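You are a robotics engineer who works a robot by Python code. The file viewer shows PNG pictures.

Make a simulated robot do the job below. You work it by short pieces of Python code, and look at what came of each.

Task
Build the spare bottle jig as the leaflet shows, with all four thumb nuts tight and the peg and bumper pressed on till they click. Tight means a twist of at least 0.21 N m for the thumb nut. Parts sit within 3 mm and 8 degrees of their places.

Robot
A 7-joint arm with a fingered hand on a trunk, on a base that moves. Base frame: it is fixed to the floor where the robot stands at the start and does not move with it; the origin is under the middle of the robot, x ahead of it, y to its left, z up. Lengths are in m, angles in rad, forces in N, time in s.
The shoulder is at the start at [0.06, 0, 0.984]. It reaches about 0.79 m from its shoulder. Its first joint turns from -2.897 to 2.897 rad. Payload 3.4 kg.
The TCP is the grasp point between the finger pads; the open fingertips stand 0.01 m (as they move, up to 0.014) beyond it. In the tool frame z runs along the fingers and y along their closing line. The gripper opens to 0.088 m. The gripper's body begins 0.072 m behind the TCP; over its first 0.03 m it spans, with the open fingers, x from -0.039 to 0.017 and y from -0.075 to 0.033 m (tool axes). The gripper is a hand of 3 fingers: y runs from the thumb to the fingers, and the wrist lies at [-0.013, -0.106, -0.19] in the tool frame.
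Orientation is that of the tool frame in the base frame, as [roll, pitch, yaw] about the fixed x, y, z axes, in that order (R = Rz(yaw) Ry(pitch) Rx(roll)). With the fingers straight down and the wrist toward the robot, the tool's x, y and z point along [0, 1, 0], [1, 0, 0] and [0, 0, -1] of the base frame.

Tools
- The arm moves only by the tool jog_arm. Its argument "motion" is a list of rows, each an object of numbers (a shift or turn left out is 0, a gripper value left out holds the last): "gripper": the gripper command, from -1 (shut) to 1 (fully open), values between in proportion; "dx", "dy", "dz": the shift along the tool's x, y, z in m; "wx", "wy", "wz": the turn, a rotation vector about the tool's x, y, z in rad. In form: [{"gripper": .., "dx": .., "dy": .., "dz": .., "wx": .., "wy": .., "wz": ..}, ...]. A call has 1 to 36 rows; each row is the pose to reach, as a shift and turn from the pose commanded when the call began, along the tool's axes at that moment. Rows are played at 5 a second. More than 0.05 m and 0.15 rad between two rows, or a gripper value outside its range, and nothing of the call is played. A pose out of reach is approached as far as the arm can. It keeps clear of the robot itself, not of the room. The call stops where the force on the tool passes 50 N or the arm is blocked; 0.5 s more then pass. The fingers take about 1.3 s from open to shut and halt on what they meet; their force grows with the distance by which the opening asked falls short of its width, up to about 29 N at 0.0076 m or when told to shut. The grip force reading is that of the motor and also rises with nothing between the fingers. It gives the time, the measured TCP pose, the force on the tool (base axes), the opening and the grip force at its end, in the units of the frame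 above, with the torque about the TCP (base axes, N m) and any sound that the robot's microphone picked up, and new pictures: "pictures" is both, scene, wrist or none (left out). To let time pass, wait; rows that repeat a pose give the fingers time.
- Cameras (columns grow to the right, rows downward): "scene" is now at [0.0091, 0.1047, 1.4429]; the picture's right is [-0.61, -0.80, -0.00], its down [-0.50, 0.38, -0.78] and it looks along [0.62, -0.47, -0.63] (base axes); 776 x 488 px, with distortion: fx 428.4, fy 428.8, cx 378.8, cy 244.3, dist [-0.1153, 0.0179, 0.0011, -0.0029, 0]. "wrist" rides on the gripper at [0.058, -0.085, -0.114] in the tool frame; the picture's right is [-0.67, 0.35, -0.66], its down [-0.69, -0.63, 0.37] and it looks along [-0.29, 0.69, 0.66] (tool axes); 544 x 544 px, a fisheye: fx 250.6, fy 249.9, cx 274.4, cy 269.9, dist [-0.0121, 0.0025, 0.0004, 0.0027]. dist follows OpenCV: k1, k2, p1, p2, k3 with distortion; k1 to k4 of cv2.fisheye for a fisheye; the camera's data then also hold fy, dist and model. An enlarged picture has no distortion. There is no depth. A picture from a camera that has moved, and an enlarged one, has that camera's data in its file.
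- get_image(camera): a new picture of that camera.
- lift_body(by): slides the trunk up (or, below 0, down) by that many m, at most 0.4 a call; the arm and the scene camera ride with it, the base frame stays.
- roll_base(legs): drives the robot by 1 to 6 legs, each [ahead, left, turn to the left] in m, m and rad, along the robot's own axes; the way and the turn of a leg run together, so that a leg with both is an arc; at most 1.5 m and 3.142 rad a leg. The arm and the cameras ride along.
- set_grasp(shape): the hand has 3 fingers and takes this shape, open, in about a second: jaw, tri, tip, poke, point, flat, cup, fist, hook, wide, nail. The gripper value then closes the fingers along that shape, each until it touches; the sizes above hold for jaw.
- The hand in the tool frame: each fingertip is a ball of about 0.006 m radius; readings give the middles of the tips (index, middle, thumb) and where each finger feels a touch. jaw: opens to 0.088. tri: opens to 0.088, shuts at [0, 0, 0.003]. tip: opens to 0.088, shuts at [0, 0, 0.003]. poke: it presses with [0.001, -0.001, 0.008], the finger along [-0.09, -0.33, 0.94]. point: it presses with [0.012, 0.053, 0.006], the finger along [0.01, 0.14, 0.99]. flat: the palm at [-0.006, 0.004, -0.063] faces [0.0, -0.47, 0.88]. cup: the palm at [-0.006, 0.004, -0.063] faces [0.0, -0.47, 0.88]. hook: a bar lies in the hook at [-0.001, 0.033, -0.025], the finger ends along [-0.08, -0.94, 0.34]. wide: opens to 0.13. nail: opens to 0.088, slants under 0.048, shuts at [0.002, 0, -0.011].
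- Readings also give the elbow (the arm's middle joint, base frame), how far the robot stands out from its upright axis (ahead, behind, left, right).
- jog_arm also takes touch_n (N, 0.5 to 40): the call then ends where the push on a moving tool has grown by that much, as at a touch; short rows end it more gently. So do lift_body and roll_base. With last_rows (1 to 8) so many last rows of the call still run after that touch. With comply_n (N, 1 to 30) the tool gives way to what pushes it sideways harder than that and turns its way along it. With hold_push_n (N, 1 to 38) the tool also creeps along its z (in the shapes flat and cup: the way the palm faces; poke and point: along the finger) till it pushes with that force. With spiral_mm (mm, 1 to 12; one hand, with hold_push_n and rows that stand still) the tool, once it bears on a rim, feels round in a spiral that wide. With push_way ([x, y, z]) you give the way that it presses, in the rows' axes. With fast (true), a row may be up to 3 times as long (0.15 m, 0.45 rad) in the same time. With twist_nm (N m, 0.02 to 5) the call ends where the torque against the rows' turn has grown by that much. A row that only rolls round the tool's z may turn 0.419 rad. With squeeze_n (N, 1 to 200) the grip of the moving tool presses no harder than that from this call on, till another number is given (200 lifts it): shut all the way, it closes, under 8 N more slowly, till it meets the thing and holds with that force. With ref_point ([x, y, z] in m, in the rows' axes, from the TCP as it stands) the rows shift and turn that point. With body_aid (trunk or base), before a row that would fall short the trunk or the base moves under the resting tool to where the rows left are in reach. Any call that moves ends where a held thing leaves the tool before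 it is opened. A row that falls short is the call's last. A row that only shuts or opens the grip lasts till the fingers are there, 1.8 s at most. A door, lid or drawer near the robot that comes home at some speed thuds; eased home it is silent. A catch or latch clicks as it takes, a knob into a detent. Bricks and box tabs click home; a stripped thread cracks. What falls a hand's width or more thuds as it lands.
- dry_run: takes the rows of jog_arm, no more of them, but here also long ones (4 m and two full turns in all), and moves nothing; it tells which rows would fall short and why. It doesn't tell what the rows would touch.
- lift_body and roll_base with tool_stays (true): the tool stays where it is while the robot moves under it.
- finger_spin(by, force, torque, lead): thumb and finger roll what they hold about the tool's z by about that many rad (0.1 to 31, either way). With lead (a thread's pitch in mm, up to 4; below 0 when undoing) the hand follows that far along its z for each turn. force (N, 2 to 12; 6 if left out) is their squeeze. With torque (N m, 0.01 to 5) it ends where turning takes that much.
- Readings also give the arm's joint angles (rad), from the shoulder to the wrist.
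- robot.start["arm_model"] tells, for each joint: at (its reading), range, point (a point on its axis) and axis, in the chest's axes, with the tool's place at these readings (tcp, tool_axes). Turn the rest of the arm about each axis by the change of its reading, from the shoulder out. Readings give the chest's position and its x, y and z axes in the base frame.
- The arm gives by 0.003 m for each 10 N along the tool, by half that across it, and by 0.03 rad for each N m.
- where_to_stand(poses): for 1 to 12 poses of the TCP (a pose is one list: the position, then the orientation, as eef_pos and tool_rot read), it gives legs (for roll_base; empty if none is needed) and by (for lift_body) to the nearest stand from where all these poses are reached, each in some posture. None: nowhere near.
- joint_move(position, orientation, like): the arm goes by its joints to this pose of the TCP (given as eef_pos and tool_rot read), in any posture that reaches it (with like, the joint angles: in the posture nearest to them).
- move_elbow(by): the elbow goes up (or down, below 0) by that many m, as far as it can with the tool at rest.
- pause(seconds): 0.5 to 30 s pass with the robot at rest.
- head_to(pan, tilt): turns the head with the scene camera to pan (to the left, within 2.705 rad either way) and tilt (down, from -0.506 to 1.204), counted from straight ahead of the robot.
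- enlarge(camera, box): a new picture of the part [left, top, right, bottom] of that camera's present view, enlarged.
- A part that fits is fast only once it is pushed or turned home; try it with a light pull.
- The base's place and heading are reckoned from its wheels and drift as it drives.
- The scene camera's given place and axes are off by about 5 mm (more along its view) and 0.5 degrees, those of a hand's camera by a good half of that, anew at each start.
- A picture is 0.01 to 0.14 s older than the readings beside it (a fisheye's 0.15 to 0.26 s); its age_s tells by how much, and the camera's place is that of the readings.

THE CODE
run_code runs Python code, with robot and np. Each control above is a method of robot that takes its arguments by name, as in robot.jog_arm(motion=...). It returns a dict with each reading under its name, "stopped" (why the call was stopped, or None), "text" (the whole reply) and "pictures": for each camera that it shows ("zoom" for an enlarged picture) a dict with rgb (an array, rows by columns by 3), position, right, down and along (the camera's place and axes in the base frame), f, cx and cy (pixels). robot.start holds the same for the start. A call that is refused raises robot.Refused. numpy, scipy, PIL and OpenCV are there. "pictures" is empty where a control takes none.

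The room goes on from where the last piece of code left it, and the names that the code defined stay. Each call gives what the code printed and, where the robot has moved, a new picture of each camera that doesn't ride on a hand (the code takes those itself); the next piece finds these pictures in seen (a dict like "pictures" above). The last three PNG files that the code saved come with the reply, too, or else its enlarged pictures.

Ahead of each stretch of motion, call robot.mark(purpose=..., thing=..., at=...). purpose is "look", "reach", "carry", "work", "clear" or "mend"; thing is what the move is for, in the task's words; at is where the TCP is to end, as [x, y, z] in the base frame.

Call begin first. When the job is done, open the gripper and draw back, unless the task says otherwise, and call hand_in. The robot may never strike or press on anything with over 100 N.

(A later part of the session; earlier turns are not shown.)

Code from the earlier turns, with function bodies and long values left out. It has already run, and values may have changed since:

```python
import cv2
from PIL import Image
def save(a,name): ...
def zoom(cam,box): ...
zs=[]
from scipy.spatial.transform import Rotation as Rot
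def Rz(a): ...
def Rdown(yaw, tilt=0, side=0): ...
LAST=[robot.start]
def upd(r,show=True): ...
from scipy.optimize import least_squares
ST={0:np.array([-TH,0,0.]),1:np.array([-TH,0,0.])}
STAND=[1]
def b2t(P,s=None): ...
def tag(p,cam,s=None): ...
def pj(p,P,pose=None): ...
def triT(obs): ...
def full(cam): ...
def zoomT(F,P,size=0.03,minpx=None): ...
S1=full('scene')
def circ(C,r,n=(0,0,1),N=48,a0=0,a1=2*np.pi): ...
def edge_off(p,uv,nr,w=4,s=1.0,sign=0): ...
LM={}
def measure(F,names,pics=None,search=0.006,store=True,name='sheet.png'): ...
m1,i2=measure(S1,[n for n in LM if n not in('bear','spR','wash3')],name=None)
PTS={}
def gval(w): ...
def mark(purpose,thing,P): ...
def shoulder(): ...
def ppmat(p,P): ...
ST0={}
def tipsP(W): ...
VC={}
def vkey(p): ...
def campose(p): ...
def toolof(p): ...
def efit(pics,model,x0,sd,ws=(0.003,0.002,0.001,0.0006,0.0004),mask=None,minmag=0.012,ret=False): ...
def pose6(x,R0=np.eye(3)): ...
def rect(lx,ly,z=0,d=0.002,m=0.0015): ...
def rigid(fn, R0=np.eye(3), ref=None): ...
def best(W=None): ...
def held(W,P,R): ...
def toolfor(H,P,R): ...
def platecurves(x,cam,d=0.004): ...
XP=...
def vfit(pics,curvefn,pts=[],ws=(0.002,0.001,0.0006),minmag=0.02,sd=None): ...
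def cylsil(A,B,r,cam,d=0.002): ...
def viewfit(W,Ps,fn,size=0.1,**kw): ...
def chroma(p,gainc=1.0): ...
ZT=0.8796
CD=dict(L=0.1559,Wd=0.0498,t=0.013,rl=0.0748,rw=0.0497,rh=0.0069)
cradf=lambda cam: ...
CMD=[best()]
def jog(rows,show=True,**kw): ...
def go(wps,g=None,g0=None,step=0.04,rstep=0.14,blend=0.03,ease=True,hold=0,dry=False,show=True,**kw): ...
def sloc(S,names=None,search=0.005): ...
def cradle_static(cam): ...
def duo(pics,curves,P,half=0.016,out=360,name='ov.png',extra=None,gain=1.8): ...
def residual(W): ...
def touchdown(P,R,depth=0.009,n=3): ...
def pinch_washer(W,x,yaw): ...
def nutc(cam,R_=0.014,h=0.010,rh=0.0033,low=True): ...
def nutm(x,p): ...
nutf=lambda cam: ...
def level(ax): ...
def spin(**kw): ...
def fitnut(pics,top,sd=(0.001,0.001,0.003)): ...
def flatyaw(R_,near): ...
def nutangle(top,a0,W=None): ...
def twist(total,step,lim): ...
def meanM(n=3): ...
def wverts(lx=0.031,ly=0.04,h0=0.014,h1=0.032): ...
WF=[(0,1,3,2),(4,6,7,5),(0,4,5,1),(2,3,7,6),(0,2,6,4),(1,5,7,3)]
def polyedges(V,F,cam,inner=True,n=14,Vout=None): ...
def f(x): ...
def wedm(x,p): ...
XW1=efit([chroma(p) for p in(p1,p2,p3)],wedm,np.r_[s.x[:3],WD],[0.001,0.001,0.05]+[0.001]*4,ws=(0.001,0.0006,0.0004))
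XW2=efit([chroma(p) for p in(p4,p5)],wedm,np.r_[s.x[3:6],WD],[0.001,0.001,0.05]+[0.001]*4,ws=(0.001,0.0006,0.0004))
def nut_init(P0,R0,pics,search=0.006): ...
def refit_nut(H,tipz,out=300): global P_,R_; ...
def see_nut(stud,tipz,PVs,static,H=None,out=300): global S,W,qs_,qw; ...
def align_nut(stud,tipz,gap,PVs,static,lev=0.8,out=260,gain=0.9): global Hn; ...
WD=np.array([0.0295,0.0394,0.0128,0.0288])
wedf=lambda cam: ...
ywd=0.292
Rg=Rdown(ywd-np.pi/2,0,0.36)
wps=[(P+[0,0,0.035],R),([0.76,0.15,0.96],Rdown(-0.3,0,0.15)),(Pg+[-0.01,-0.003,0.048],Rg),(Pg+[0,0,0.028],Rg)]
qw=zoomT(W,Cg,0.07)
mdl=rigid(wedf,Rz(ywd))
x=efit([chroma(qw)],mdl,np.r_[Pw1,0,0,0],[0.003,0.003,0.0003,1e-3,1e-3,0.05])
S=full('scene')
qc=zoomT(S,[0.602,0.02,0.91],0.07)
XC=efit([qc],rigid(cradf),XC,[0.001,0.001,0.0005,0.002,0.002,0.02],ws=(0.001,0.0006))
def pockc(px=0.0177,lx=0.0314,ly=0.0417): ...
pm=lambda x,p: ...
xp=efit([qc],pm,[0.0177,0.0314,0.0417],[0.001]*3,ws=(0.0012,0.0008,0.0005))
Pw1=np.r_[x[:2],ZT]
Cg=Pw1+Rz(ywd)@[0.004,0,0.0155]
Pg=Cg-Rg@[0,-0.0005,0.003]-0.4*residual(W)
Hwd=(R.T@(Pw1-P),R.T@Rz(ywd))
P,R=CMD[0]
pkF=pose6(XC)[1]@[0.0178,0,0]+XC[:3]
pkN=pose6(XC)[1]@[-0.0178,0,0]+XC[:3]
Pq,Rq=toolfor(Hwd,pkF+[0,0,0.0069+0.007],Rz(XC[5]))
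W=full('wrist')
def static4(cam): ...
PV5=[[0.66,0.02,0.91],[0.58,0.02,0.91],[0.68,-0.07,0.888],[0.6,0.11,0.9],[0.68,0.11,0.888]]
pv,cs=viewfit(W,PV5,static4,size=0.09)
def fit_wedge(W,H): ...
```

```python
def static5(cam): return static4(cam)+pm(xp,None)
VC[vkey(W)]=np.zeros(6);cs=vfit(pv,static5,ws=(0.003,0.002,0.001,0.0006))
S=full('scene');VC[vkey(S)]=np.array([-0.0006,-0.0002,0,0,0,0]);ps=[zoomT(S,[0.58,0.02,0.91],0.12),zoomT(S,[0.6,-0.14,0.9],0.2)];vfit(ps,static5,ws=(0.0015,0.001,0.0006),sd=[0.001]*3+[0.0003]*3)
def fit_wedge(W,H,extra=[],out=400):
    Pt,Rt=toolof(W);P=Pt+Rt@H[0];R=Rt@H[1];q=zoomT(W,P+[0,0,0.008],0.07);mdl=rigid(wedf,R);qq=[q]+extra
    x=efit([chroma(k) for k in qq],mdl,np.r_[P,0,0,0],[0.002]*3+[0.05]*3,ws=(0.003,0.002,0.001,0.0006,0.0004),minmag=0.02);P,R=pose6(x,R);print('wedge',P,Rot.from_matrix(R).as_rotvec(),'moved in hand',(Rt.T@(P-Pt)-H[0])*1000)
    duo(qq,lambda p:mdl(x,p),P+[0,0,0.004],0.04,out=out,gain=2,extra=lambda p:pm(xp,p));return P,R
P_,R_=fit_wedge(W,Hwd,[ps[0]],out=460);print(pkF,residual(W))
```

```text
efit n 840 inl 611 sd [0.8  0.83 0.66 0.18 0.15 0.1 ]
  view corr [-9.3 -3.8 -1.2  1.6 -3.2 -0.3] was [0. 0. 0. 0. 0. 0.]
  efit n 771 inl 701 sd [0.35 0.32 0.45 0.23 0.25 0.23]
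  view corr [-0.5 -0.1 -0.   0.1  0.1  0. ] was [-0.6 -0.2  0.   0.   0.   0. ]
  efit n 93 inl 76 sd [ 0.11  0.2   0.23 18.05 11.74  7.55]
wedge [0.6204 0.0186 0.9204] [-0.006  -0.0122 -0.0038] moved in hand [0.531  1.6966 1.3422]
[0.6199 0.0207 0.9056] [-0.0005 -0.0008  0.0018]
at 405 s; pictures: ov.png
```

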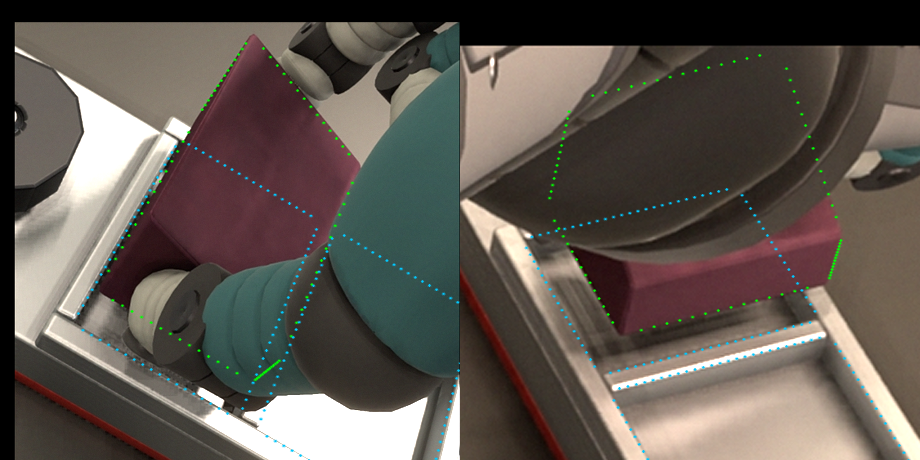

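```python
Hwd=held(W,P_,R_);P,R=CMD[0];d=np.array([-0.0007,0.0018,0])
r=go([(P+d+[0,0,-0.003],R),(P+d+[0,0,-0.018],R)],step=0.002,blend=0.0003,ease=False,touch_n=3)
print('wedge bottom about',P_[2]+(best()[0][2]-toolof(W)[0][2]))
```

```text
t408 STOP: stopped in row 10: the force on the tool changed by as much as was asked; the commanded po P [0.6223 0.0216 0.9243] yaw -1.577 lean [ 0.354 -0.003] err [0. 0. 0.] F [ 0.1 -1.   1.4] M [ 0.02  0.03 -0.03] w 0.0338 gf 12.3 q [-0.98, 0.51, -1.34, 2.27, -0.26, 0.28, 1.74]
    touch: [[-0.0002, 0.0197, 0.0033], -, [0.0004, -0.0204, 0.0027]] | roll: [2.793, -6.283]
wedge bottom about 0.9054379054279557
at 408 s; pictures: scene
```

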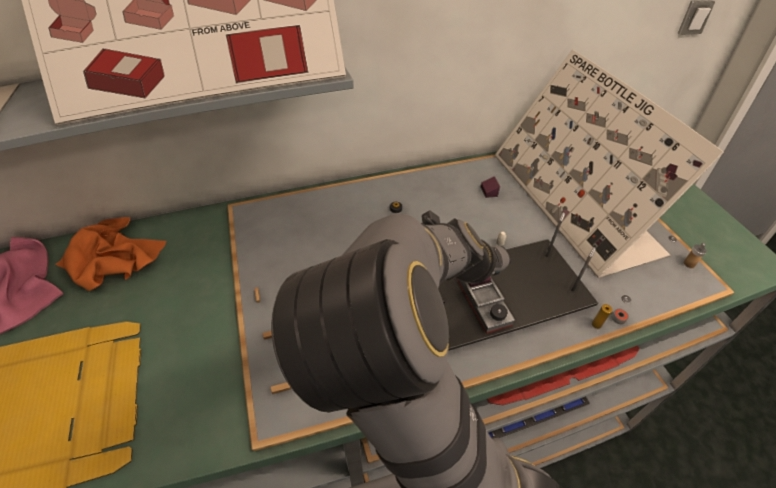

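```python
mark('clear','wedge',CMD[0][0]+[0,0,0.045])
jog([dict(gripper=gval(0.058)),dict()],show=False)
P,R=CMD[0]
mark('reach','wedge',[XW2[0],XW2[1],0.898])
go([(P+[-0.004,0,0.04],R),([0.72,0.07,0.98],Rdown(-0.9,0,0.15)),([0.85,0.12,0.96],Rdown(-0.17))],blend=0.02)
S=full('scene');sloc(S,['blueN','blueF','blkN','spL','nut3'])
Pold=CMD[0];ch0=b2t(LAST[0]['chest position'])
r=upd(robot.roll_base(legs=[[-0.016,-0.25,0.0]]),False);print(r['text'])
STAND[0]=2;ST[2]=ST[1].copy();ST0[2]=ST[1].copy();CMD[0]=best();print(shoulder())
```

```text
t413 P [0.8492 0.1182 0.9585] yaw -0.175 lean [ 0.002 -0.   ] err [ 0.2 -1.5 -0.9] F [ 0.3 -0.4 -0.1] M [-0.01  0.01 -0.02] w 0.059 gf 0.1 q [0.09, 0.72, -0.12, 1.22, 0.12, 0.56, -0.05]
    roll: [1.047, -0.873]
  view [-0.7 -0.2  0.3 -0.  -0.1  0.1] res 0.1
   used ['blueN', 'blueF', 'blkN', 'spL', 'nut3']
time_s: 414.5
eef_pos: [0.7806, -0.3243, 0.9599]
tool_rot: [-3.14, 0.001, 1.159]
wrist_force: [0.0, -0.5, 0.4]
wrist_torque: [-0.01, 0.01, -0.01]
grip_width: 0.059
gripper_force: 0.0
shape: tip
fingertips: [[0.0007, 0.034, 0.0038], [-0.0069, -0.0043, -0.0384], [0.001, -0.0361, 0.0026]]
joint angles: [0.087, 0.723, -0.124, 1.213, 0.119, 0.567, -0.052]
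elbow: [0.4043, -0.1674, 1.2264]
trunk travel left (down, up): [-0.527, 0.063]
robot x, y, heading: [0.1619, -0.0886, -0.226]
stands out: [0.708, 0.28, 0.264, 0.278]
chest position: [0.1594, -0.0872, 1.0543]
chest axes: [[0.9734, -0.229, 0.0], [0.229, 0.9734, -0.0009], [0.0002, 0.0008, 1.0]]
head pan, tilt: [-0.302, 0.798]
[ 0.2361 -0.0475  1.0546]
at 414 s; pictures: scene, 830_zoom.png, 831_zoom.png, 832_zoom.png
```

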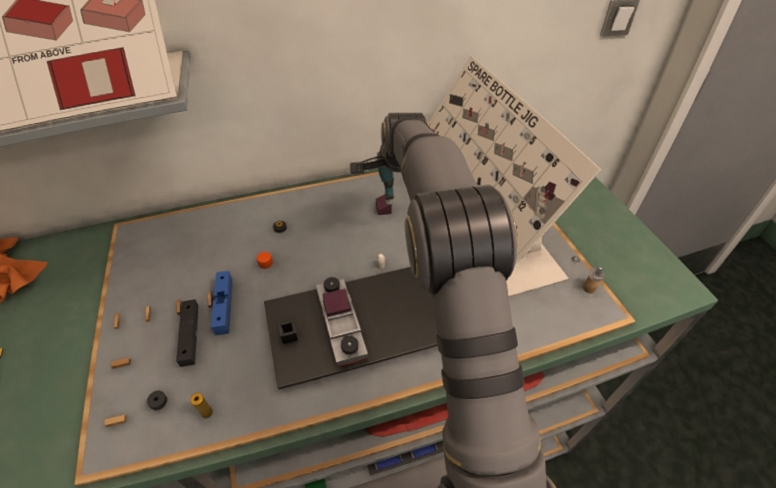

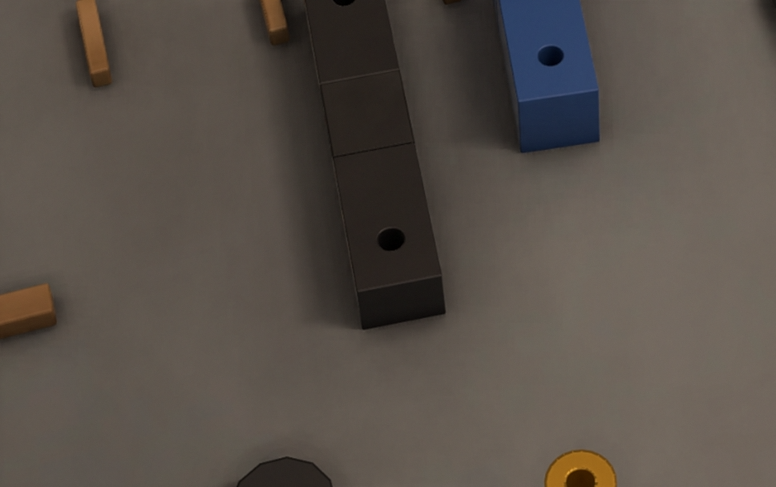

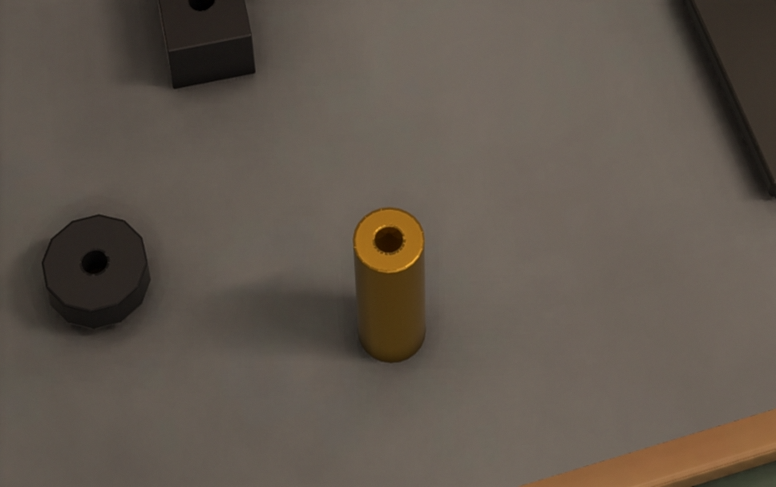

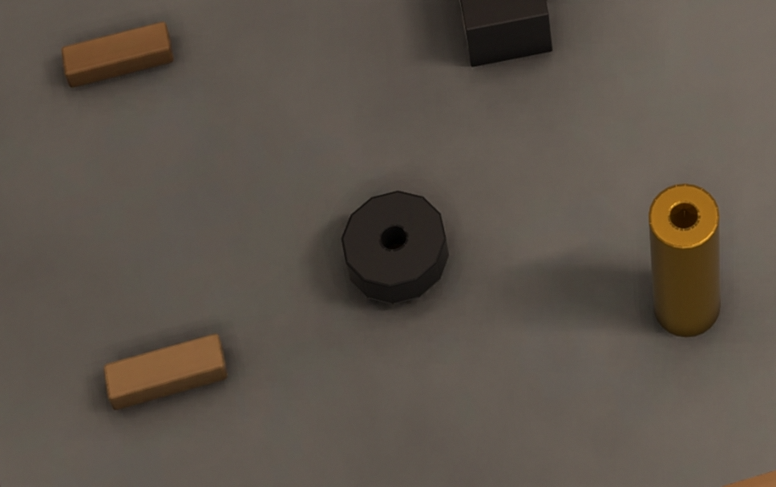

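```python
S=full('scene');LM['studN'].update(r=0.002,sign=-1)
ms=measure(S,['blueN','blueF','blkN','blkF','spL','nut3','studN','studF'],search=0.008)
def standfit(ms,s):
    os_=list(ms.values());key=vkey(os_[0]['pic']);v0=np.array([-0.0006,-0.0002,0.0001,0,0,0.0001])
    def f(x):
        ST[s]=x[:3].copy();VC[key]=x[3:].copy();return np.concatenate([(pj(o['pic'],PTS[o['n']])-o['uv'])/ppmat(o['pic'],PTS[o['n']])/0.0002 for o in os_]+[(x[3:]-v0)/np.array([0.0005]*3+[0.0003]*3)])
    sol=least_squares(f,np.r_[ST[s],v0],x_scale=0.001,loss='soft_l1',f_scale=2);e=f(sol.x)[:-6]*0.2;print(sol.x,e.round(2))
standfit(ms,2);CMD[0]=best();print(ST[1],ST[2],shoulder())
q=tag(zoom('scene',[510,170,680,330]),'scene');save(np.clip(q['rgb']*1.5,0,255),'s1.png')
```

```text
[ 0.2349  0.0005  0.001  -0.0005 -0.0003  0.0002  0.     -0.0001 -0.    ] [-0.05 -0.    0.02  0.03  0.09 -0.01 -0.09  0.12 -0.05 -0.06 -0.16 -0.04  0.11 -0.    0.12 -0.09]
[0.235 0.    0.   ] [0.2349 0.0005 0.001 ] [ 0.2366 -0.0466  1.0546]
at 414 s; pictures: sheet.png, s1.png
```

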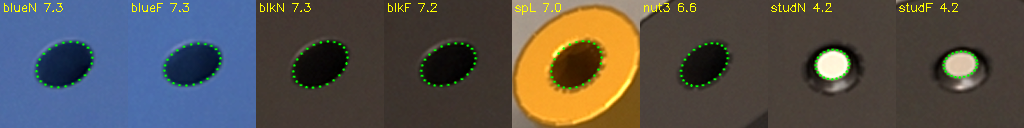

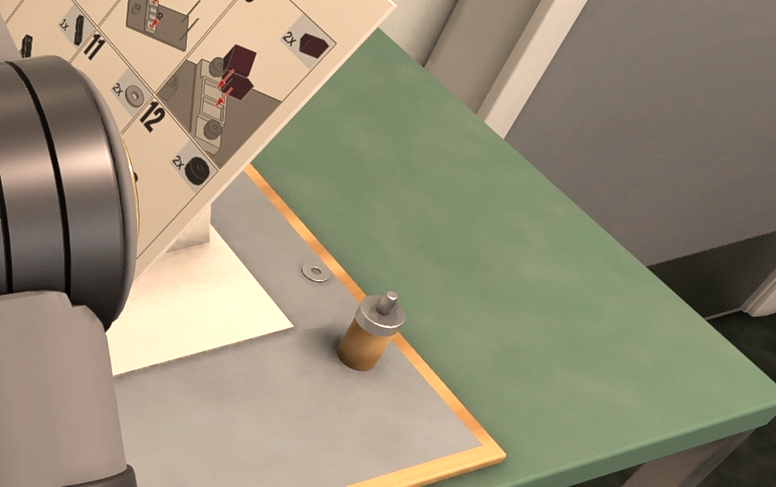

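```python
ywd=-1.74;Pw2=np.r_[XW2[:2],ZT]
Rg=Rdown(ywd+np.pi/2);Cg=Pw2+Rz(ywd)@[0.004,0,0.0155];Pg=Cg-Rg@[0,-0.0005,0.003]
go([(Pg+[0,0,0.03],Rg)],step=0.02,hold=3)
W=full('wrist');qw=zoomT(W,Cg,0.07);mdl=rigid(wedf,Rz(ywd));x=efit([chroma(qw)],mdl,np.r_[Pw2,0,0,0],[0.003,0.003,0.0003,1e-3,1e-3,0.05]);print(x,residual(W))
duo([qw],lambda p:mdl(x,p),Cg,0.045,out=260,gain=2.4)
save(cv2.resize(W['rgb'],None,fx=1.0,fy=1.0),'w.png')
```

```text
t416 P [ 0.867  -0.1416  0.9277] yaw -0.167 lean [ 0.003 -0.005] err [ 0.3 -0.1 -0.4] F [0.8 0.4 0.2] M [-0.01 -0.05 -0.01] w 0.059 gf 0.0 q [0.12, 0.92, -0.11, 0.99, 0.13, 0.59, -0.07]
    mean force: [0.39, 0.15, 0.03] | roll: [0.873, -0.698]
  efit n 72 inl 54 sd [0.18 0.17 0.28 1.   1.   8.21]
[ 0.8667 -0.1378  0.8794 -0.      0.     -0.0284] [-0.0005  0.0001 -0.0016]
at 416 s; pictures: scene, ov.png, w.png
```

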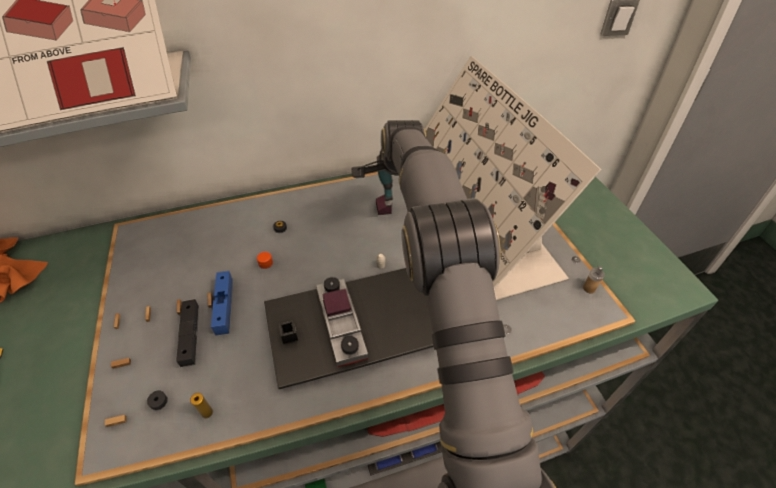

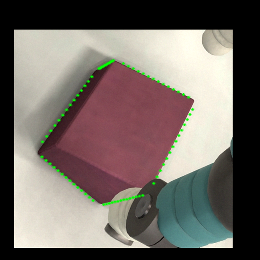

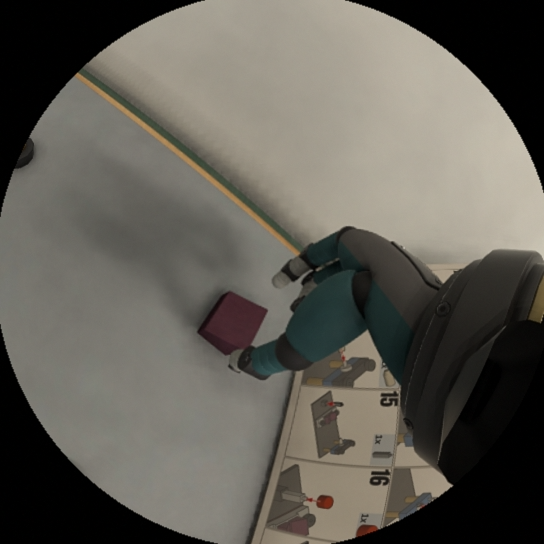

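```python
leaf=tag(zoom('wrist',[280,380,420,520]),'wrist');save(np.clip(leaf['rgb']*1.5,0,255),'s1.png')
ywd=-1.748;Rg=Rdown(ywd+np.pi/2);Pw2=np.r_[x[:2],ZT];Cg=Pw2+Rz(ywd)@[0.004,0,0.0155];Pg=Cg-Rg@[0,-0.0005,0.003]
go([(Pg+[0,0,0.012],Rg),(Pg,Rg)],step=0.01,blend=0.003,hold=1,show=False)
r=jog([dict(gripper=-1.0)]*3,squeeze_n=12)
P,R=best();Hwd=(R.T@(Pw2-P),R.T@Rz(ywd));P,R=CMD[0]
Pq,Rq=toolfor(Hwd,pkN+[0,0,0.0069+0.008],Rz(XC[5]+np.pi))
mark('carry','wedge',Pq-[0,0,0.014])
go([(P+[-0.003,0.003,0.035],R),([0.79,-0.03,0.968],Rdown(-0.6)),([0.60,0.02,0.972],Rdown(-1.45)),(Pq+[0,0,0.02],Rq),(Pq,Rq)],step=0.035,blend=0.012,hold=3)
W=full('wrist');pv,cs=viewfit(W,PV5,static5,size=0.09)
S=full('scene');SL=['blueN','blueF','blkN','blkF','spL','nut3'];sloc(S);ps=[zoomT(S,[0.58,0.02,0.915],0.08)]
P_,R_=fit_wedge(W,Hwd,ps,out=420);print(pkN,residual(W))
```

```text
t419 P [ 0.865  -0.1416  0.8975] yaw -0.176 lean [-0.003  0.005] err [-0.7  0.  -0.4] F [-0.7  0.3  0.1] M [ 0.02 -0.03 -0.01] w 0.034 gf 12.0 q [0.12, 0.95, -0.1, 1.02, 0.14, 0.53, -0.06]
    mean force: [0.07, -0.07, -0.09] | touch: [[-0.0004, 0.019, 0.0032], -, [-0.0002, -0.0217, 0.0025]] | roll: [0.873, -0.698]
t423 P [0.5784 0.0208 0.9409] yaw -1.574 lean [0.002 0.004] err [-1.  -0.2  2.4] F [-0.8  0.2 -0.3] M [-0.03 -0.02  0.  ] w 0.034 gf 12.3 q [-1.34, 0.48, -1.01, 1.94, -0.21, 1.18, 2.02]
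    mean force: [-0.09, -0.29, -0.23] | touch: [[0.0001, 0.0183, 0.0032], -, [-0.0006, -0.0207, 0.0023]] | roll: [1.92, -5.585]
  efit n 1302 inl 899 sd [0.61 0.77 0.57 0.13 0.13 0.09]
  view corr [-6.8 -8.5 -2.4  2.1 -2.6  0.4] was [0. 0. 0. 0. 0. 0.]
  view [-0.8 -0.8  0.4 -0.1 -0.   0. ] res 0.08
   used ['blkN', 'blkF', 'spL', 'nut3']
  efit n 77 inl 74 sd [ 0.13  0.26  0.23 15.42 10.02  7.69]
wedge [0.5833 0.0225 0.9225] [-0.0137  0.0105 -3.1323] moved in hand [-0.6044 -1.5872  0.0505]
[0.5843 0.0209 0.9057] [-0.0002 -0.0002  0.0016]
at 423 s; pictures: scene, s1.png, ov.png
```

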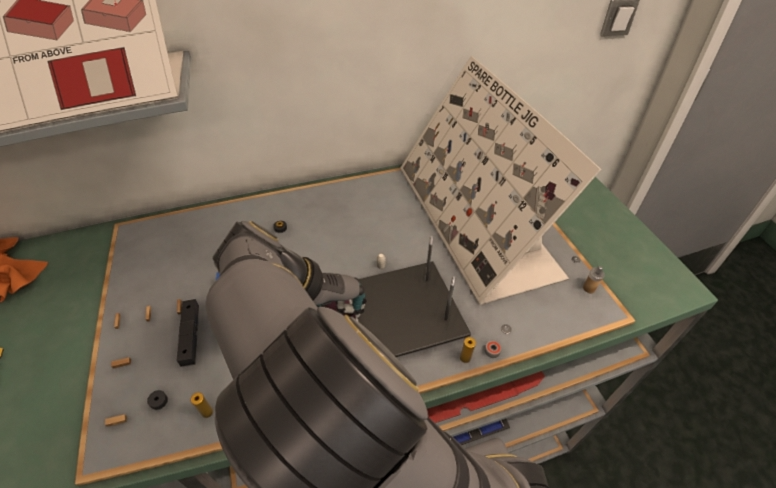

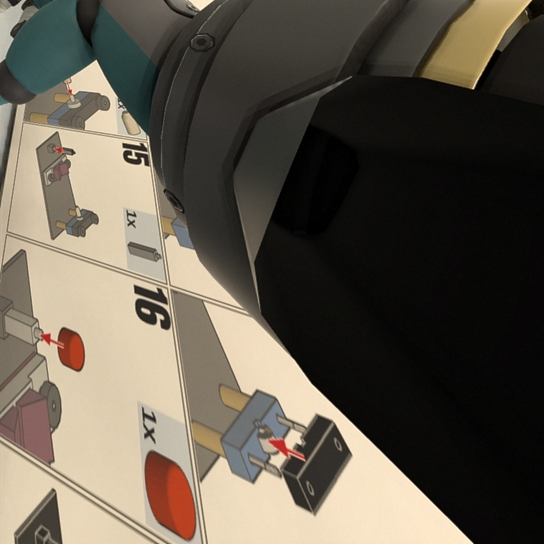

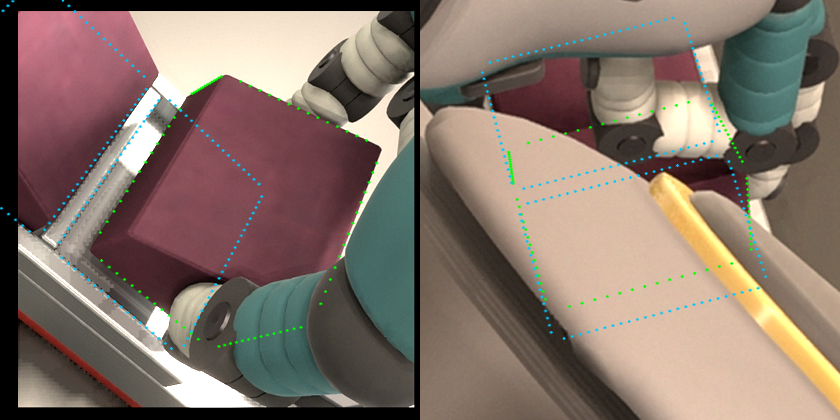

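```python
P,R=CMD[0];d=np.array([0.0009,-0.0017,0]);R2=Rz(-0.011)@R;z0=best()[0][2]
r=go([(P+d+[0,0,-0.004],R2),(P+d+[0,0,-0.021],R2)],step=0.002,blend=0.0003,ease=False,touch_n=3)
print('wedge bottom about',P_[2]+(best()[0][2]-z0))
```

```text
t425 STOP: stopped in row 9: the force on the tool changed by as much as was asked; the commanded pos P [0.5795 0.0204 0.9272] yaw -1.582 lean [0.001 0.001] err [0. 0. 0.] F [-0.8 -0.8  2. ] M [0.04 0.01 0.  ] w 0.0334 gf 12.3 q [-1.32, 0.52, -0.99, 1.95, -0.19, 1.14, 2.03]
    touch: [[-0.0012, 0.0188, 0.0027], -, [0.0008, -0.0215, 0.0018]] | roll: [1.92, -5.585]
wedge bottom about 0.9086147384666665
at 425 s; pictures: scene
```

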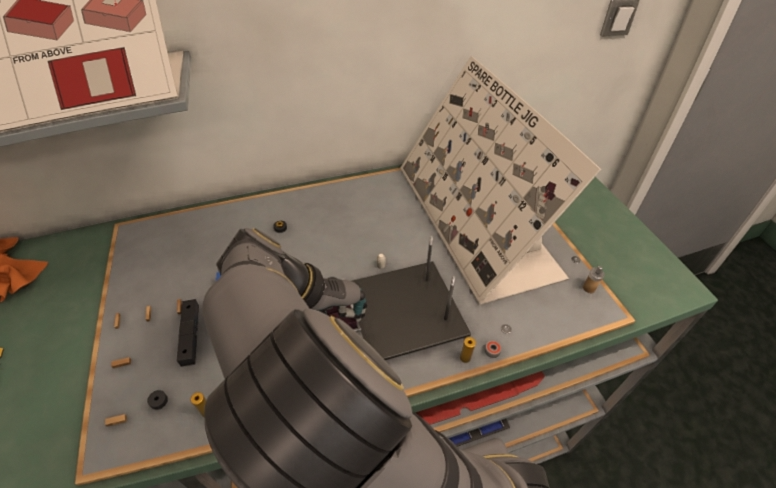

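```python
Hwd=held(W,P_,R_)
W=full('wrist');pv,cs=viewfit(W,PV5,static5,size=0.09)
P_,R_=fit_wedge(W,Hwd,[],out=460)
```

```text
efit n 1274 inl 863 sd [0.54 0.78 0.56 0.12 0.11 0.08]
  view corr [ 0.   0.5 -2.3 -0.3 -0.4 -0.4] was [0. 0. 0. 0. 0. 0.]
  efit n 59 inl 41 sd [ 0.29  0.64  0.72 32.99 25.71 14.32]
wedge [0.5856 0.0205 0.9104] [-0.142   0.0492  3.1147] moved in hand [ 1.666   0.7639 -0.8319]
at 425 s; pictures: ov.png
```

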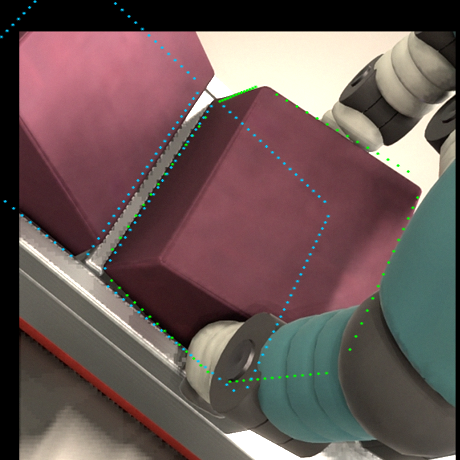

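```python
Pt,Rt=toolof(W);q=zoomT(W,Pt,0.07);qc_=chroma(q);piv=Pt+Rt@[0,0,0.003]
res=[]
for th in (-0.3,-0.2,-0.1,0.1,0.2):
    dR=Rot.from_rotvec([0,th,0]).as_matrix();P0=piv+dR@(Pt+Rt@Hwd[0]-piv);R0_=dR@Rt@Hwd[1]
    mdl=rigid(lambda cam:polyedges(wverts(*WD),WF,cam,inner=True),R0_);x=efit([q],mdl,np.r_[P0,0,0,0],[0.001]*3+[0.02,0.08,0.02],ws=(0.002,0.001,0.0006,0.0004));P,R=pose6(x,R0_);print(th,P,R[:,2]);res.append((mdl,x))
ims=[]
for mdl,x in res[:3]:
    duo([q],lambda p:mdl(x,p),Pt-[0,0,0.01],0.04,out=380,gain=2.4,extra=lambda p:pm(xp,p));ims.append(np.array(Image.open('ov.png')))
save(np.concatenate(ims,1),'ov.png')
```

```text
efit n 112 inl 106 sd [0.2  0.31 0.4  7.75 9.71 4.59]
-0.3 [0.5867 0.0214 0.9111] [-0.2032  0.0042  0.9791]
  efit n 113 inl 102 sd [0.19 0.3  0.39 7.79 9.3  4.45]
-0.2 [0.5864 0.021  0.9105] [-0.1979  0.0063  0.9802]
  efit n 113 inl 102 sd [0.19 0.29 0.38 7.67 9.29 4.34]
-0.1 [0.5863 0.0208 0.9102] [-0.1927  0.007   0.9812]
  efit n 98 inl 86 sd [ 0.23  0.32  0.46  8.79 13.78  6.07]
0.1 [0.5826 0.0205 0.9097] [ 0.0292 -0.0005  0.9996]
  efit n 99 inl 92 sd [ 0.22  0.34  0.5  10.2  12.47  6.29]
0.2 [0.5813 0.0204 0.9099] [0.1532 0.     0.9882]
at 425 s; pictures: ov.png
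```

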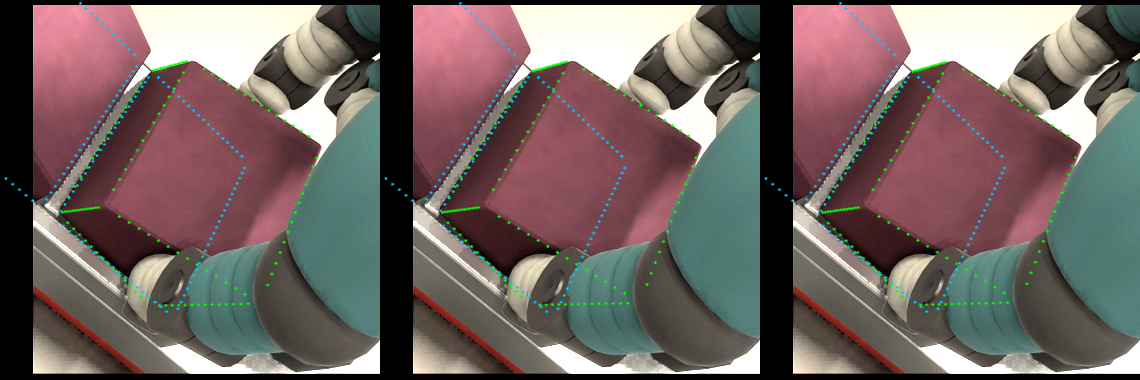

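```python
mark('mend','wedge',CMD[0][0]-[0,0,0.004])
c=np.array([0.5864,0.021,0.9105]);Pt,Rt=toolof(W);P,R=CMD[0]
def about(th,d):
    dR=Rot.from_rotvec([0,th,0]).as_matrix();return (P+(dR-np.eye(3))@(Pt-c)+d,dR@R)
go([about(0.07,[-0.0024,0,0.0008]),about(0.18,[-0.0026,0,0.0])],step=0.002,rstep=0.05,blend=0.0002,ease=False,show=False)
P,R=CMD[0];z0=best()[0][2]
r=go([(P-[0,0,0.009],R)],step=0.0015,ease=False,touch_n=3);print(best()[0][2]-z0)
W=full('wrist');pv,cs=viewfit(W,PV5,static5,size=0.09);q=zoomT(W,pkN+[0,0,0.012],0.07)
mdl=rigid(lambda cam:polyedges(wverts(*WD),WF,cam,inner=True),Rz(np.pi));x=efit([q],mdl,np.r_[pkN,0,0,0],[0.002]*3+[0.02,0.08,0.02],ws=(0.002,0.001,0.0006,0.0004));print(x)
duo([q],lambda p:mdl(x,p),pkN+[0,0,0.012],0.04,out=380,gain=2.4,extra=lambda p:pm(xp,p))
```

```text
t428 STOP: stopped in row 4: the force on the tool changed by as much as was asked; the commanded pos P [0.5813 0.0194 0.9261] yaw -1.586 lean [-0.172  0.007] err [0. 0. 0.] F [-1.1  0.6  3.8] M [-0.   -0.04  0.01] w 0.0334 gf 12.2 q [-1.16, 0.6, -0.9, 1.8, -0.11, 1.29, 1.85]
    touch: [[-0.0006, 0.0181, 0.0034], -, [-0.0012, -0.0219, 0.0019]] | roll: [1.571, -1.571]
-0.0011003821925175128
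  efit n 1478 inl 935 sd [0.47 0.6  0.52 0.09 0.1  0.06]
  view corr [-5.5 -4.5 -3.9  1.2 -2.  -0.2] was [0. 0. 0. 0. 0. 0.]
  efit n 98 inl 81 sd [ 0.3   0.34  0.52  9.92 15.46  5.75]
[ 0.5848  0.0213  0.9072 -0.0045  0.0536  0.0088]
at 428 s; pictures: scene, ov.png
```

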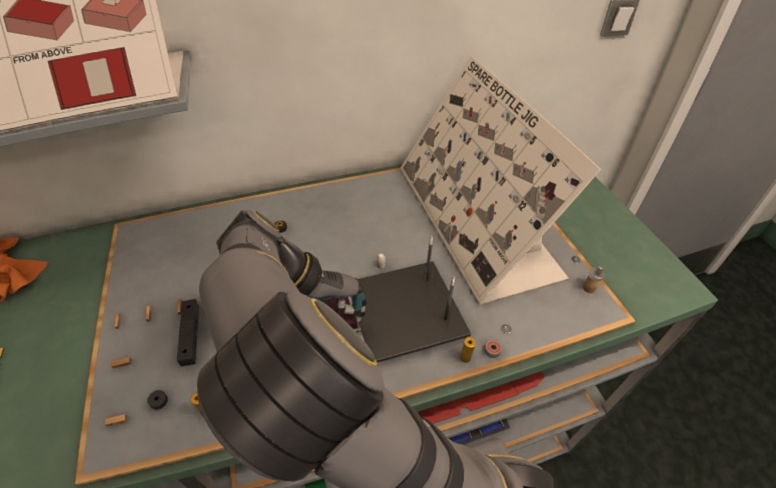

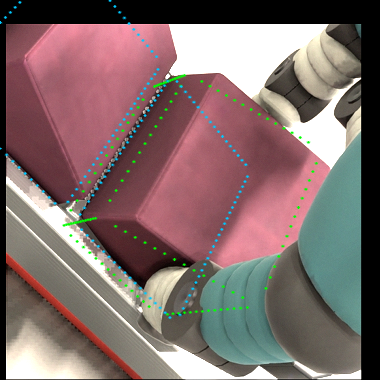

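```python
P,R=CMD[0];go([(P+[-0.001,0,0.009],R)],step=0.004,hold=2)
wedi=lambda cam:polyedges(wverts(*WD),WF,cam,inner=True)
def wedge_search(W,ths):
    Pt,Rt=toolof(W);q=zoomT(W,Pt-[0,0,0.005],0.07);piv=Pt+Rt@[0,-0.0015,0.003];out=[]
    for th in ths:
        R0_=Rot.from_rotvec([0,th,0]).as_matrix()@Rz(np.pi);P0=piv-R0_@[0.004,0,0.0155]
        mdl=rigid(wedi,R0_);x=efit([q],mdl,np.r_[P0,0,0,0],[0.001]*3+[0.02,0.08,0.02],ws=(0.002,0.001,0.0006,0.0004));P,R=pose6(x,R0_)
        sc=0
        for c in mdl(x,q):
            uv=pj(q,c);T=np.gradient(uv,axis=0);nr=np.stack([T[:,1],-T[:,0]],1);nr/=np.linalg.norm(nr,axis=1)[:,None];off,m=edge_off(q,uv,nr,w=2);sc+=np.minimum(m,0.08).sum()
        print(th,P,R[:,2],'yaw',np.arctan2(-R[1,0],-R[0,0]).round(3),round(sc,2));out.append((sc,P,R,mdl,x))
    sc,P,R,mdl,x=max(out,key=lambda o:o[0]);duo([q],lambda p:mdl(x,p),Pt-[0,0,0.008],0.04,out=440,gain=2.2,extra=lambda p:pm(xp,p));return P,R
W=full('wrist');pv,cs=viewfit(W,PV5,static5,size=0.09)
P_,R_=wedge_search(W,(-0.35,-0.25,-0.15))
```

```text
t429 P [0.5808 0.0196 0.9342] yaw -1.585 lean [-0.172  0.005] err [ 0.4  0.3 -0.9] F [ 0.  -0.9  0. ] M [ 0.03 -0.01 -0.03] w 0.0334 gf 12.5 q [-1.17, 0.58, -0.91, 1.8, -0.12, 1.31, 1.85]
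    mean force: [0.04, 0.17, -0.06] | touch: [[-0.0001, 0.0186, 0.0031], -, [0.0004, -0.0219, 0.0024]] | roll: [1.571, -5.236]
  efit n 1422 inl 990 sd [0.48 0.59 0.49 0.09 0.1  0.06]
  view corr [-2.7 -2.3  0.5  0.1 -1.1  0.2] was [0. 0. 0. 0. 0. 0.]
  efit n 80 inl 65 sd [ 0.44  0.36  0.49  9.18 16.53  6.85]
-0.35 [0.5882 0.0217 0.9178] [-0.3541  0.0102  0.9352] yaw 0.016 3.86
  efit n 99 inl 80 sd [ 0.34  0.31  0.38  8.39 12.6   5.62]
-0.25 [0.5859 0.0226 0.9169] [-0.0813  0.0052  0.9967] yaw 0.004 6.02
  efit n 111 inl 102 sd [ 0.25  0.29  0.36  8.24 11.43  4.85]
-0.15 [0.583  0.0219 0.9164] [0.0774 0.0052 0.997 ] yaw -0.015 8.0
at 429 s; pictures: scene, ov.png
```

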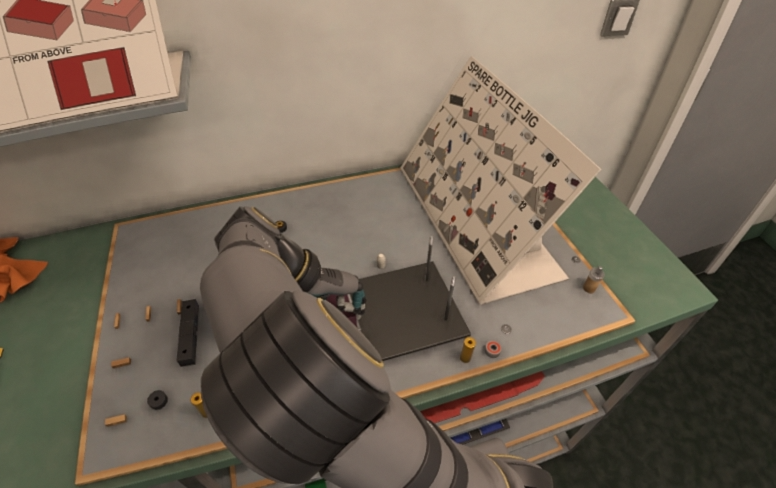

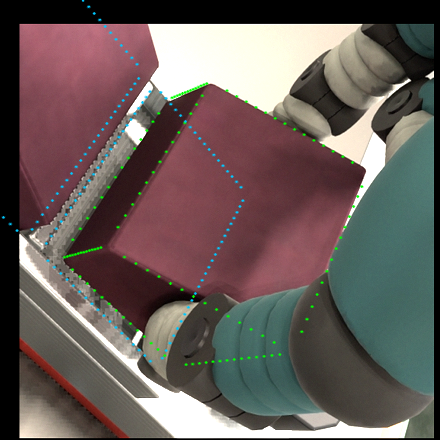

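```python
P_,R_=wedge_search(W,(0.0,0.08,0.16))
```

```text
efit n 112 inl 108 sd [0.22 0.28 0.33 8.7  9.92 4.7 ]
0.0 [0.5825 0.0216 0.916 ] [0.0941 0.0027 0.9956] yaw -0.016 8.11
  efit n 115 inl 113 sd [0.21 0.28 0.32 8.41 9.61 4.69]
0.08 [0.5823 0.0214 0.9158] [0.1005 0.0037 0.9949] yaw -0.015 8.14
  efit n 115 inl 113 sd [0.21 0.28 0.33 7.98 9.69 4.74]
0.16 [0.5821 0.0212 0.9157] [0.105  0.0094 0.9944] yaw -0.015 8.17
at 429 s; pictures: ov.png
```

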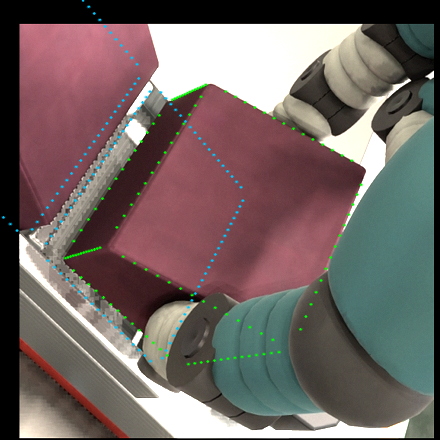

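```python
P,R=CMD[0];dR=Rz(0.01)@Rot.from_rotvec([0,-0.09,0]).as_matrix()
go([(P+[0.0002,-0.0003,-0.0015],dR@R)],step=0.002,rstep=0.04,hold=2)
W=full('wrist');pv,cs=viewfit(W,PV5,static5,size=0.09)
P_,R_=wedge_search(W,(0.0,0.04))
```

```text
t431 P [0.5809 0.0193 0.9326] yaw -1.575 lean [-0.083  0.006] err [ 0.4  0.  -0.5] F [-0.5  0.7  0.4] M [-0.01 -0.02  0.01] w 0.0334 gf 11.7 q [-1.24, 0.53, -0.95, 1.88, -0.16, 1.23, 1.93]
    mean force: [-0.49, -0.1, -0.25] | touch: [[-0.0002, 0.0185, 0.0029], -, [-0.0001, -0.0219, 0.0028]] | roll: [1.745, -5.411]
  efit n 1352 inl 937 sd [0.52 0.71 0.5  0.11 0.11 0.08]
  view corr [-3.1 -2.  -1.7  0.4 -1.2 -0.2] was [0. 0. 0. 0. 0. 0.]
  efit n 112 inl 103 sd [0.19 0.28 0.34 7.72 9.34 4.47]
0.0 [0.5844 0.0206 0.9153] [0.0135 0.0038 0.9999] yaw -0.003 7.75
  efit n 112 inl 106 sd [0.18 0.28 0.34 7.67 9.3  4.42]
0.04 [0.5843 0.0205 0.9152] [0.0148 0.0038 0.9999] yaw -0.003 7.7
at 431 s; pictures: scene, ov.png
```

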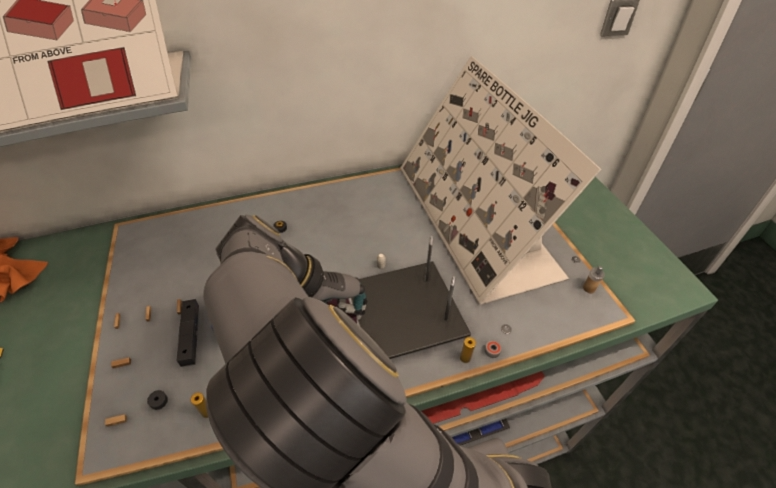

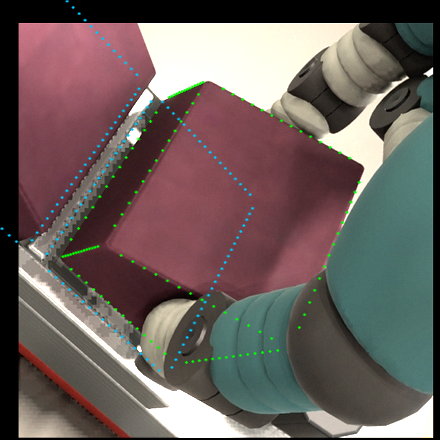

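```python
P,R=CMD[0];z0=best()[0][2]
r=go([(P+[-0.0006,0.0002,-0.001],R),(P+[-0.0006,0.0002,-0.014],R)],step=0.0015,blend=0.0002,ease=False,touch_n=3);print(P_[2]+best()[0][2]-z0)
W=full('wrist');pv,cs=viewfit(W,PV5,static5,size=0.09)
P_,R_=wedge_search(W,(0.0,))
```

```text
t432 STOP: stopped in row 5: the force on the tool changed by as much as was asked; the commanded pos P [0.5799 0.0202 0.9309] yaw -1.575 lean [-0.083  0.006] err [0. 0. 0.] F [ 0.2 -1.3  0.7] M [-0.02 -0.04  0.02] w 0.0333 gf 11.9 q [-1.24, 0.54, -0.95, 1.88, -0.16, 1.22, 1.94]
    touch: [[0.0004, 0.0189, 0.0034], -, [0.0005, -0.0205, 0.0018]] | roll: [1.745, -5.411]
0.9136786871926729
  efit n 1364 inl 945 sd [0.52 0.7  0.55 0.11 0.11 0.07]
  view corr [-5.6 -5.5 -5.6  1.1 -2.3  0.3] was [0. 0. 0. 0. 0. 0.]
  efit n 114 inl 110 sd [0.18 0.27 0.33 7.5  9.1  4.24]
0.0 [0.5844 0.0201 0.9142] [0.0088 0.0005 1.    ] yaw -0.012 7.8
at 432 s; pictures: scene, ov.png
```

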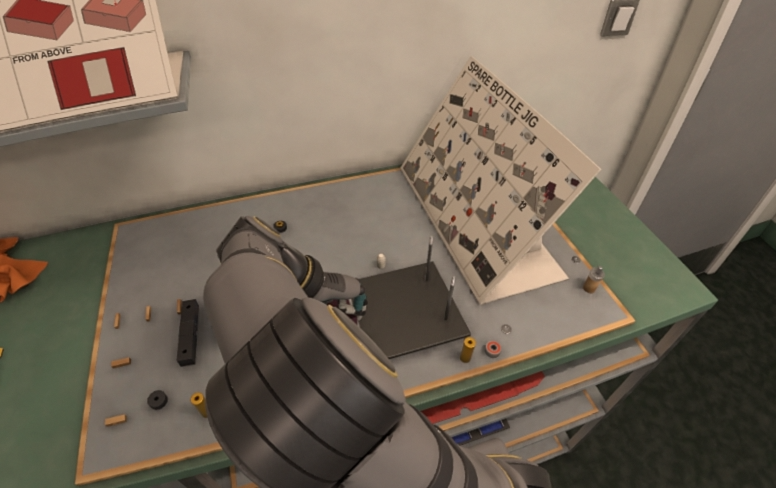

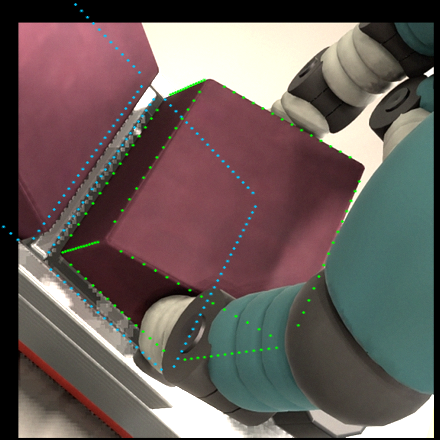

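```python
P,R=CMD[0];z0=best()[0][2];R2=Rz(0.006)@R
r=go([(P+[0,0.0017,0.0008],R2),(P+[0,0.0017,-0.011],R2)],step=0.0012,blend=0.0002,ease=False,touch_n=3);print(best()[0][2]-z0)
W=full('wrist');pv,cs=viewfit(W,PV5,static5,size=0.09)
P_,R_=wedge_search(W,(0.0,))
```

```text
t435 STOP: stopped in row 11: the force on the tool changed by as much as was asked; the commanded po P [0.5792 0.0216 0.9245] yaw -1.568 lean [-0.083  0.003] err [0. 0. 0.] F [ 0.6 -1.7  1. ] M [-0.03 -0.03 -0.06] w 0.0326 gf 12.1 q [-1.24, 0.55, -0.93, 1.88, -0.15, 1.2, 1.94]
    touch: [[-0.0001, 0.0193, 0.0036], -, [-0.0003, -0.0204, 0.0025]] | roll: [1.745, -5.411]
-0.006642106010754878
  efit n 1379 inl 957 sd [0.51 0.69 0.51 0.1  0.1  0.07]
  view corr [-2.4 -0.1 -1.7 -0.3 -0.7  0.3] was [0. 0. 0. 0. 0. 0.]
  efit n 105 inl 97 sd [0.2  0.29 0.34 7.7  9.62 4.64]
0.0 [0.5845 0.0222 0.9074] [0.0121 0.0019 0.9999] yaw -0.006 7.27
at 435 s; pictures: scene, ov.png
```

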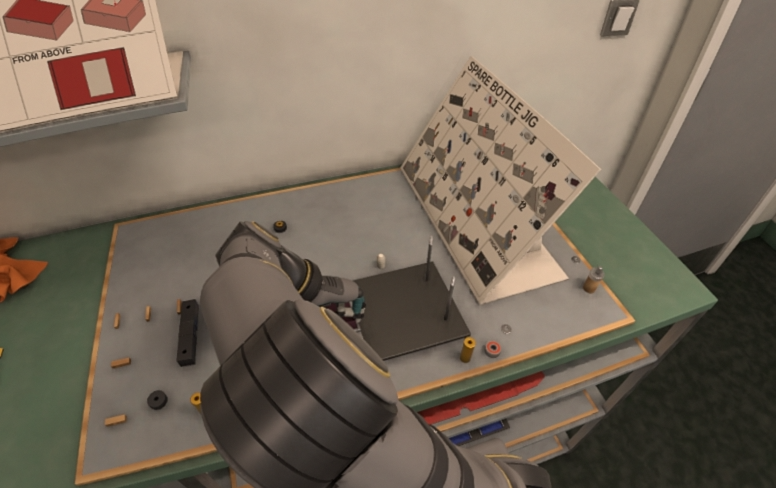

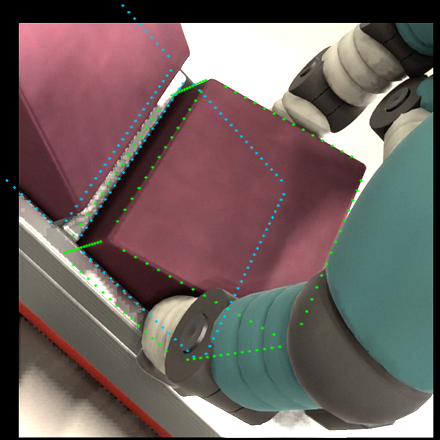

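```python
S=full('scene');sloc(S,['blkN','blkF','spL','nut3'])
# leaflet corners from two stands
lf=[triT([(z0_,*a),(S,*b)])[0] for z0_,a,b in []]
zl=tag(zs[0],'scene',0)
Lc=[triT([(S1,582,19),(S,471,57)]),triT([(S1,742,110),(S,600,166)]),triT([(S1,613,250),(S,480,302)]),triT([(S1,501,130),(S,401,167)])];print(Lc)
mark('clear','wedge',CMD[0][0]+[0,0,0.045])
jog([dict(gripper=gval(0.058)),dict()],show=False)
P,R=CMD[0]
SP=PTS['spL'].copy();Rg=Rdown(0,0,0.6);Pg=SP-[0,0,0.012]-Rg@[0,-0.0007,0.003]
mark('reach','brass spacer',Pg)
wps=[(P+[0,0,0.045],R),([0.54,0.13,0.98],Rdown(-0.6,0,0.35)),(Pg+[0,-0.022,0.035],Rg),(Pg+[0,-0.012,0.018],Rg)]
go(wps,dry=True)
go(wps,g=gval(0.036),g0=0.4,blend=0.015,hold=3)
def spc(cam,ro=0.0085,h=0.048,ri=0.0036):
    az=np.arctan2(cam[1],cam[0])
    return [circ([0,0,0],ro,N=36),circ([0,0,0],ri,N=20),circ([0,0,-h],ro,N=16,a0=az-1.3,a1=az+1.45)]+cylsil([0,0,-0.002],[0,0,-h+0.002],ro,cam,0.0015)
def spm(x,p): return [c+x[:3] for c in spc(campose(p)[1]-x[:3],*x[3:5])[:3]]+cylsil(x[:3]-[0,0,0.002],x[:3]-[0,0,0.046],x[3],campose(p)[1],0.0015)
W=full('wrist');S=full('scene');qw=zoomT(W,SP-[0,0,0.02],0.08);ps=m1['spL']['pic']
xs=efit([ps,m14 if False else ms['spL']['pic']],spm,np.r_[SP,0.0085,0.048],[0.0003]*3+[0.001,0.001],ws=(0.0015,0.001,0.0006));print(xs)
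xw=efit([qw],spm,xs,[0.003,0.003,0.001,1e-5,1e-5]);print(xw,residual(W))
duo([qw,ps],lambda p:spm(xw if p is qw else xs,p),SP-[0,0,0.02],0.04,out=300)
q=zoomT(S,[0.602,0.02,0.92],0.1);duo([q],None,[0.602,0.02,0.92],0.07,out=300,name='s1.png')
```

```text
view [-0.7 -0.8  0.2 -0.1 -0.1  0.1] res 0.14
   used ['blkN', 'blkF', 'spL', 'nut3']
[(array([ 0.9788, -0.3626,  1.1455]), [0.24, 0.24]), (array([ 0.5821, -0.3784,  1.1418]), [1.21, 1.21]), (array([ 0.5708, -0.2217,  0.8885]), [0.22, 0.22]), (array([ 0.9872, -0.2201,  0.8891]), [0.53, 0.53])]
ik err 0.0002 [-2.23 -0.29 -1.43  2.54 -2.23  0.4   3.  ] 15 rows
t440 P [0.5112 0.2375 0.9352] yaw -0.003 lean [0.001 0.563] err [-1.3  0.9 -1.1] F [-0.6  0.2  0. ] M [0.   0.   0.01] w 0.0343 gf 0.0 q [-2.26, -0.3, -1.46, 2.54, -2.22, 0.41, 3.0]
    mean force: [0.19, 0.19, -0.49] | roll: [0.175, 0.0]
  efit n 260 inl 254 sd [0.08 0.03 0.14 0.03 0.23]
[0.5118 0.2497 0.9273 0.0088 0.0487]
  efit n 121 inl 117 sd [0.35 0.13 0.55 0.01 0.01]
[0.5126 0.2509 0.9274 0.0088 0.0487] [-0.0014  0.0011 -0.0009]
at 440 s; pictures: scene, ov.png, s1.png
```

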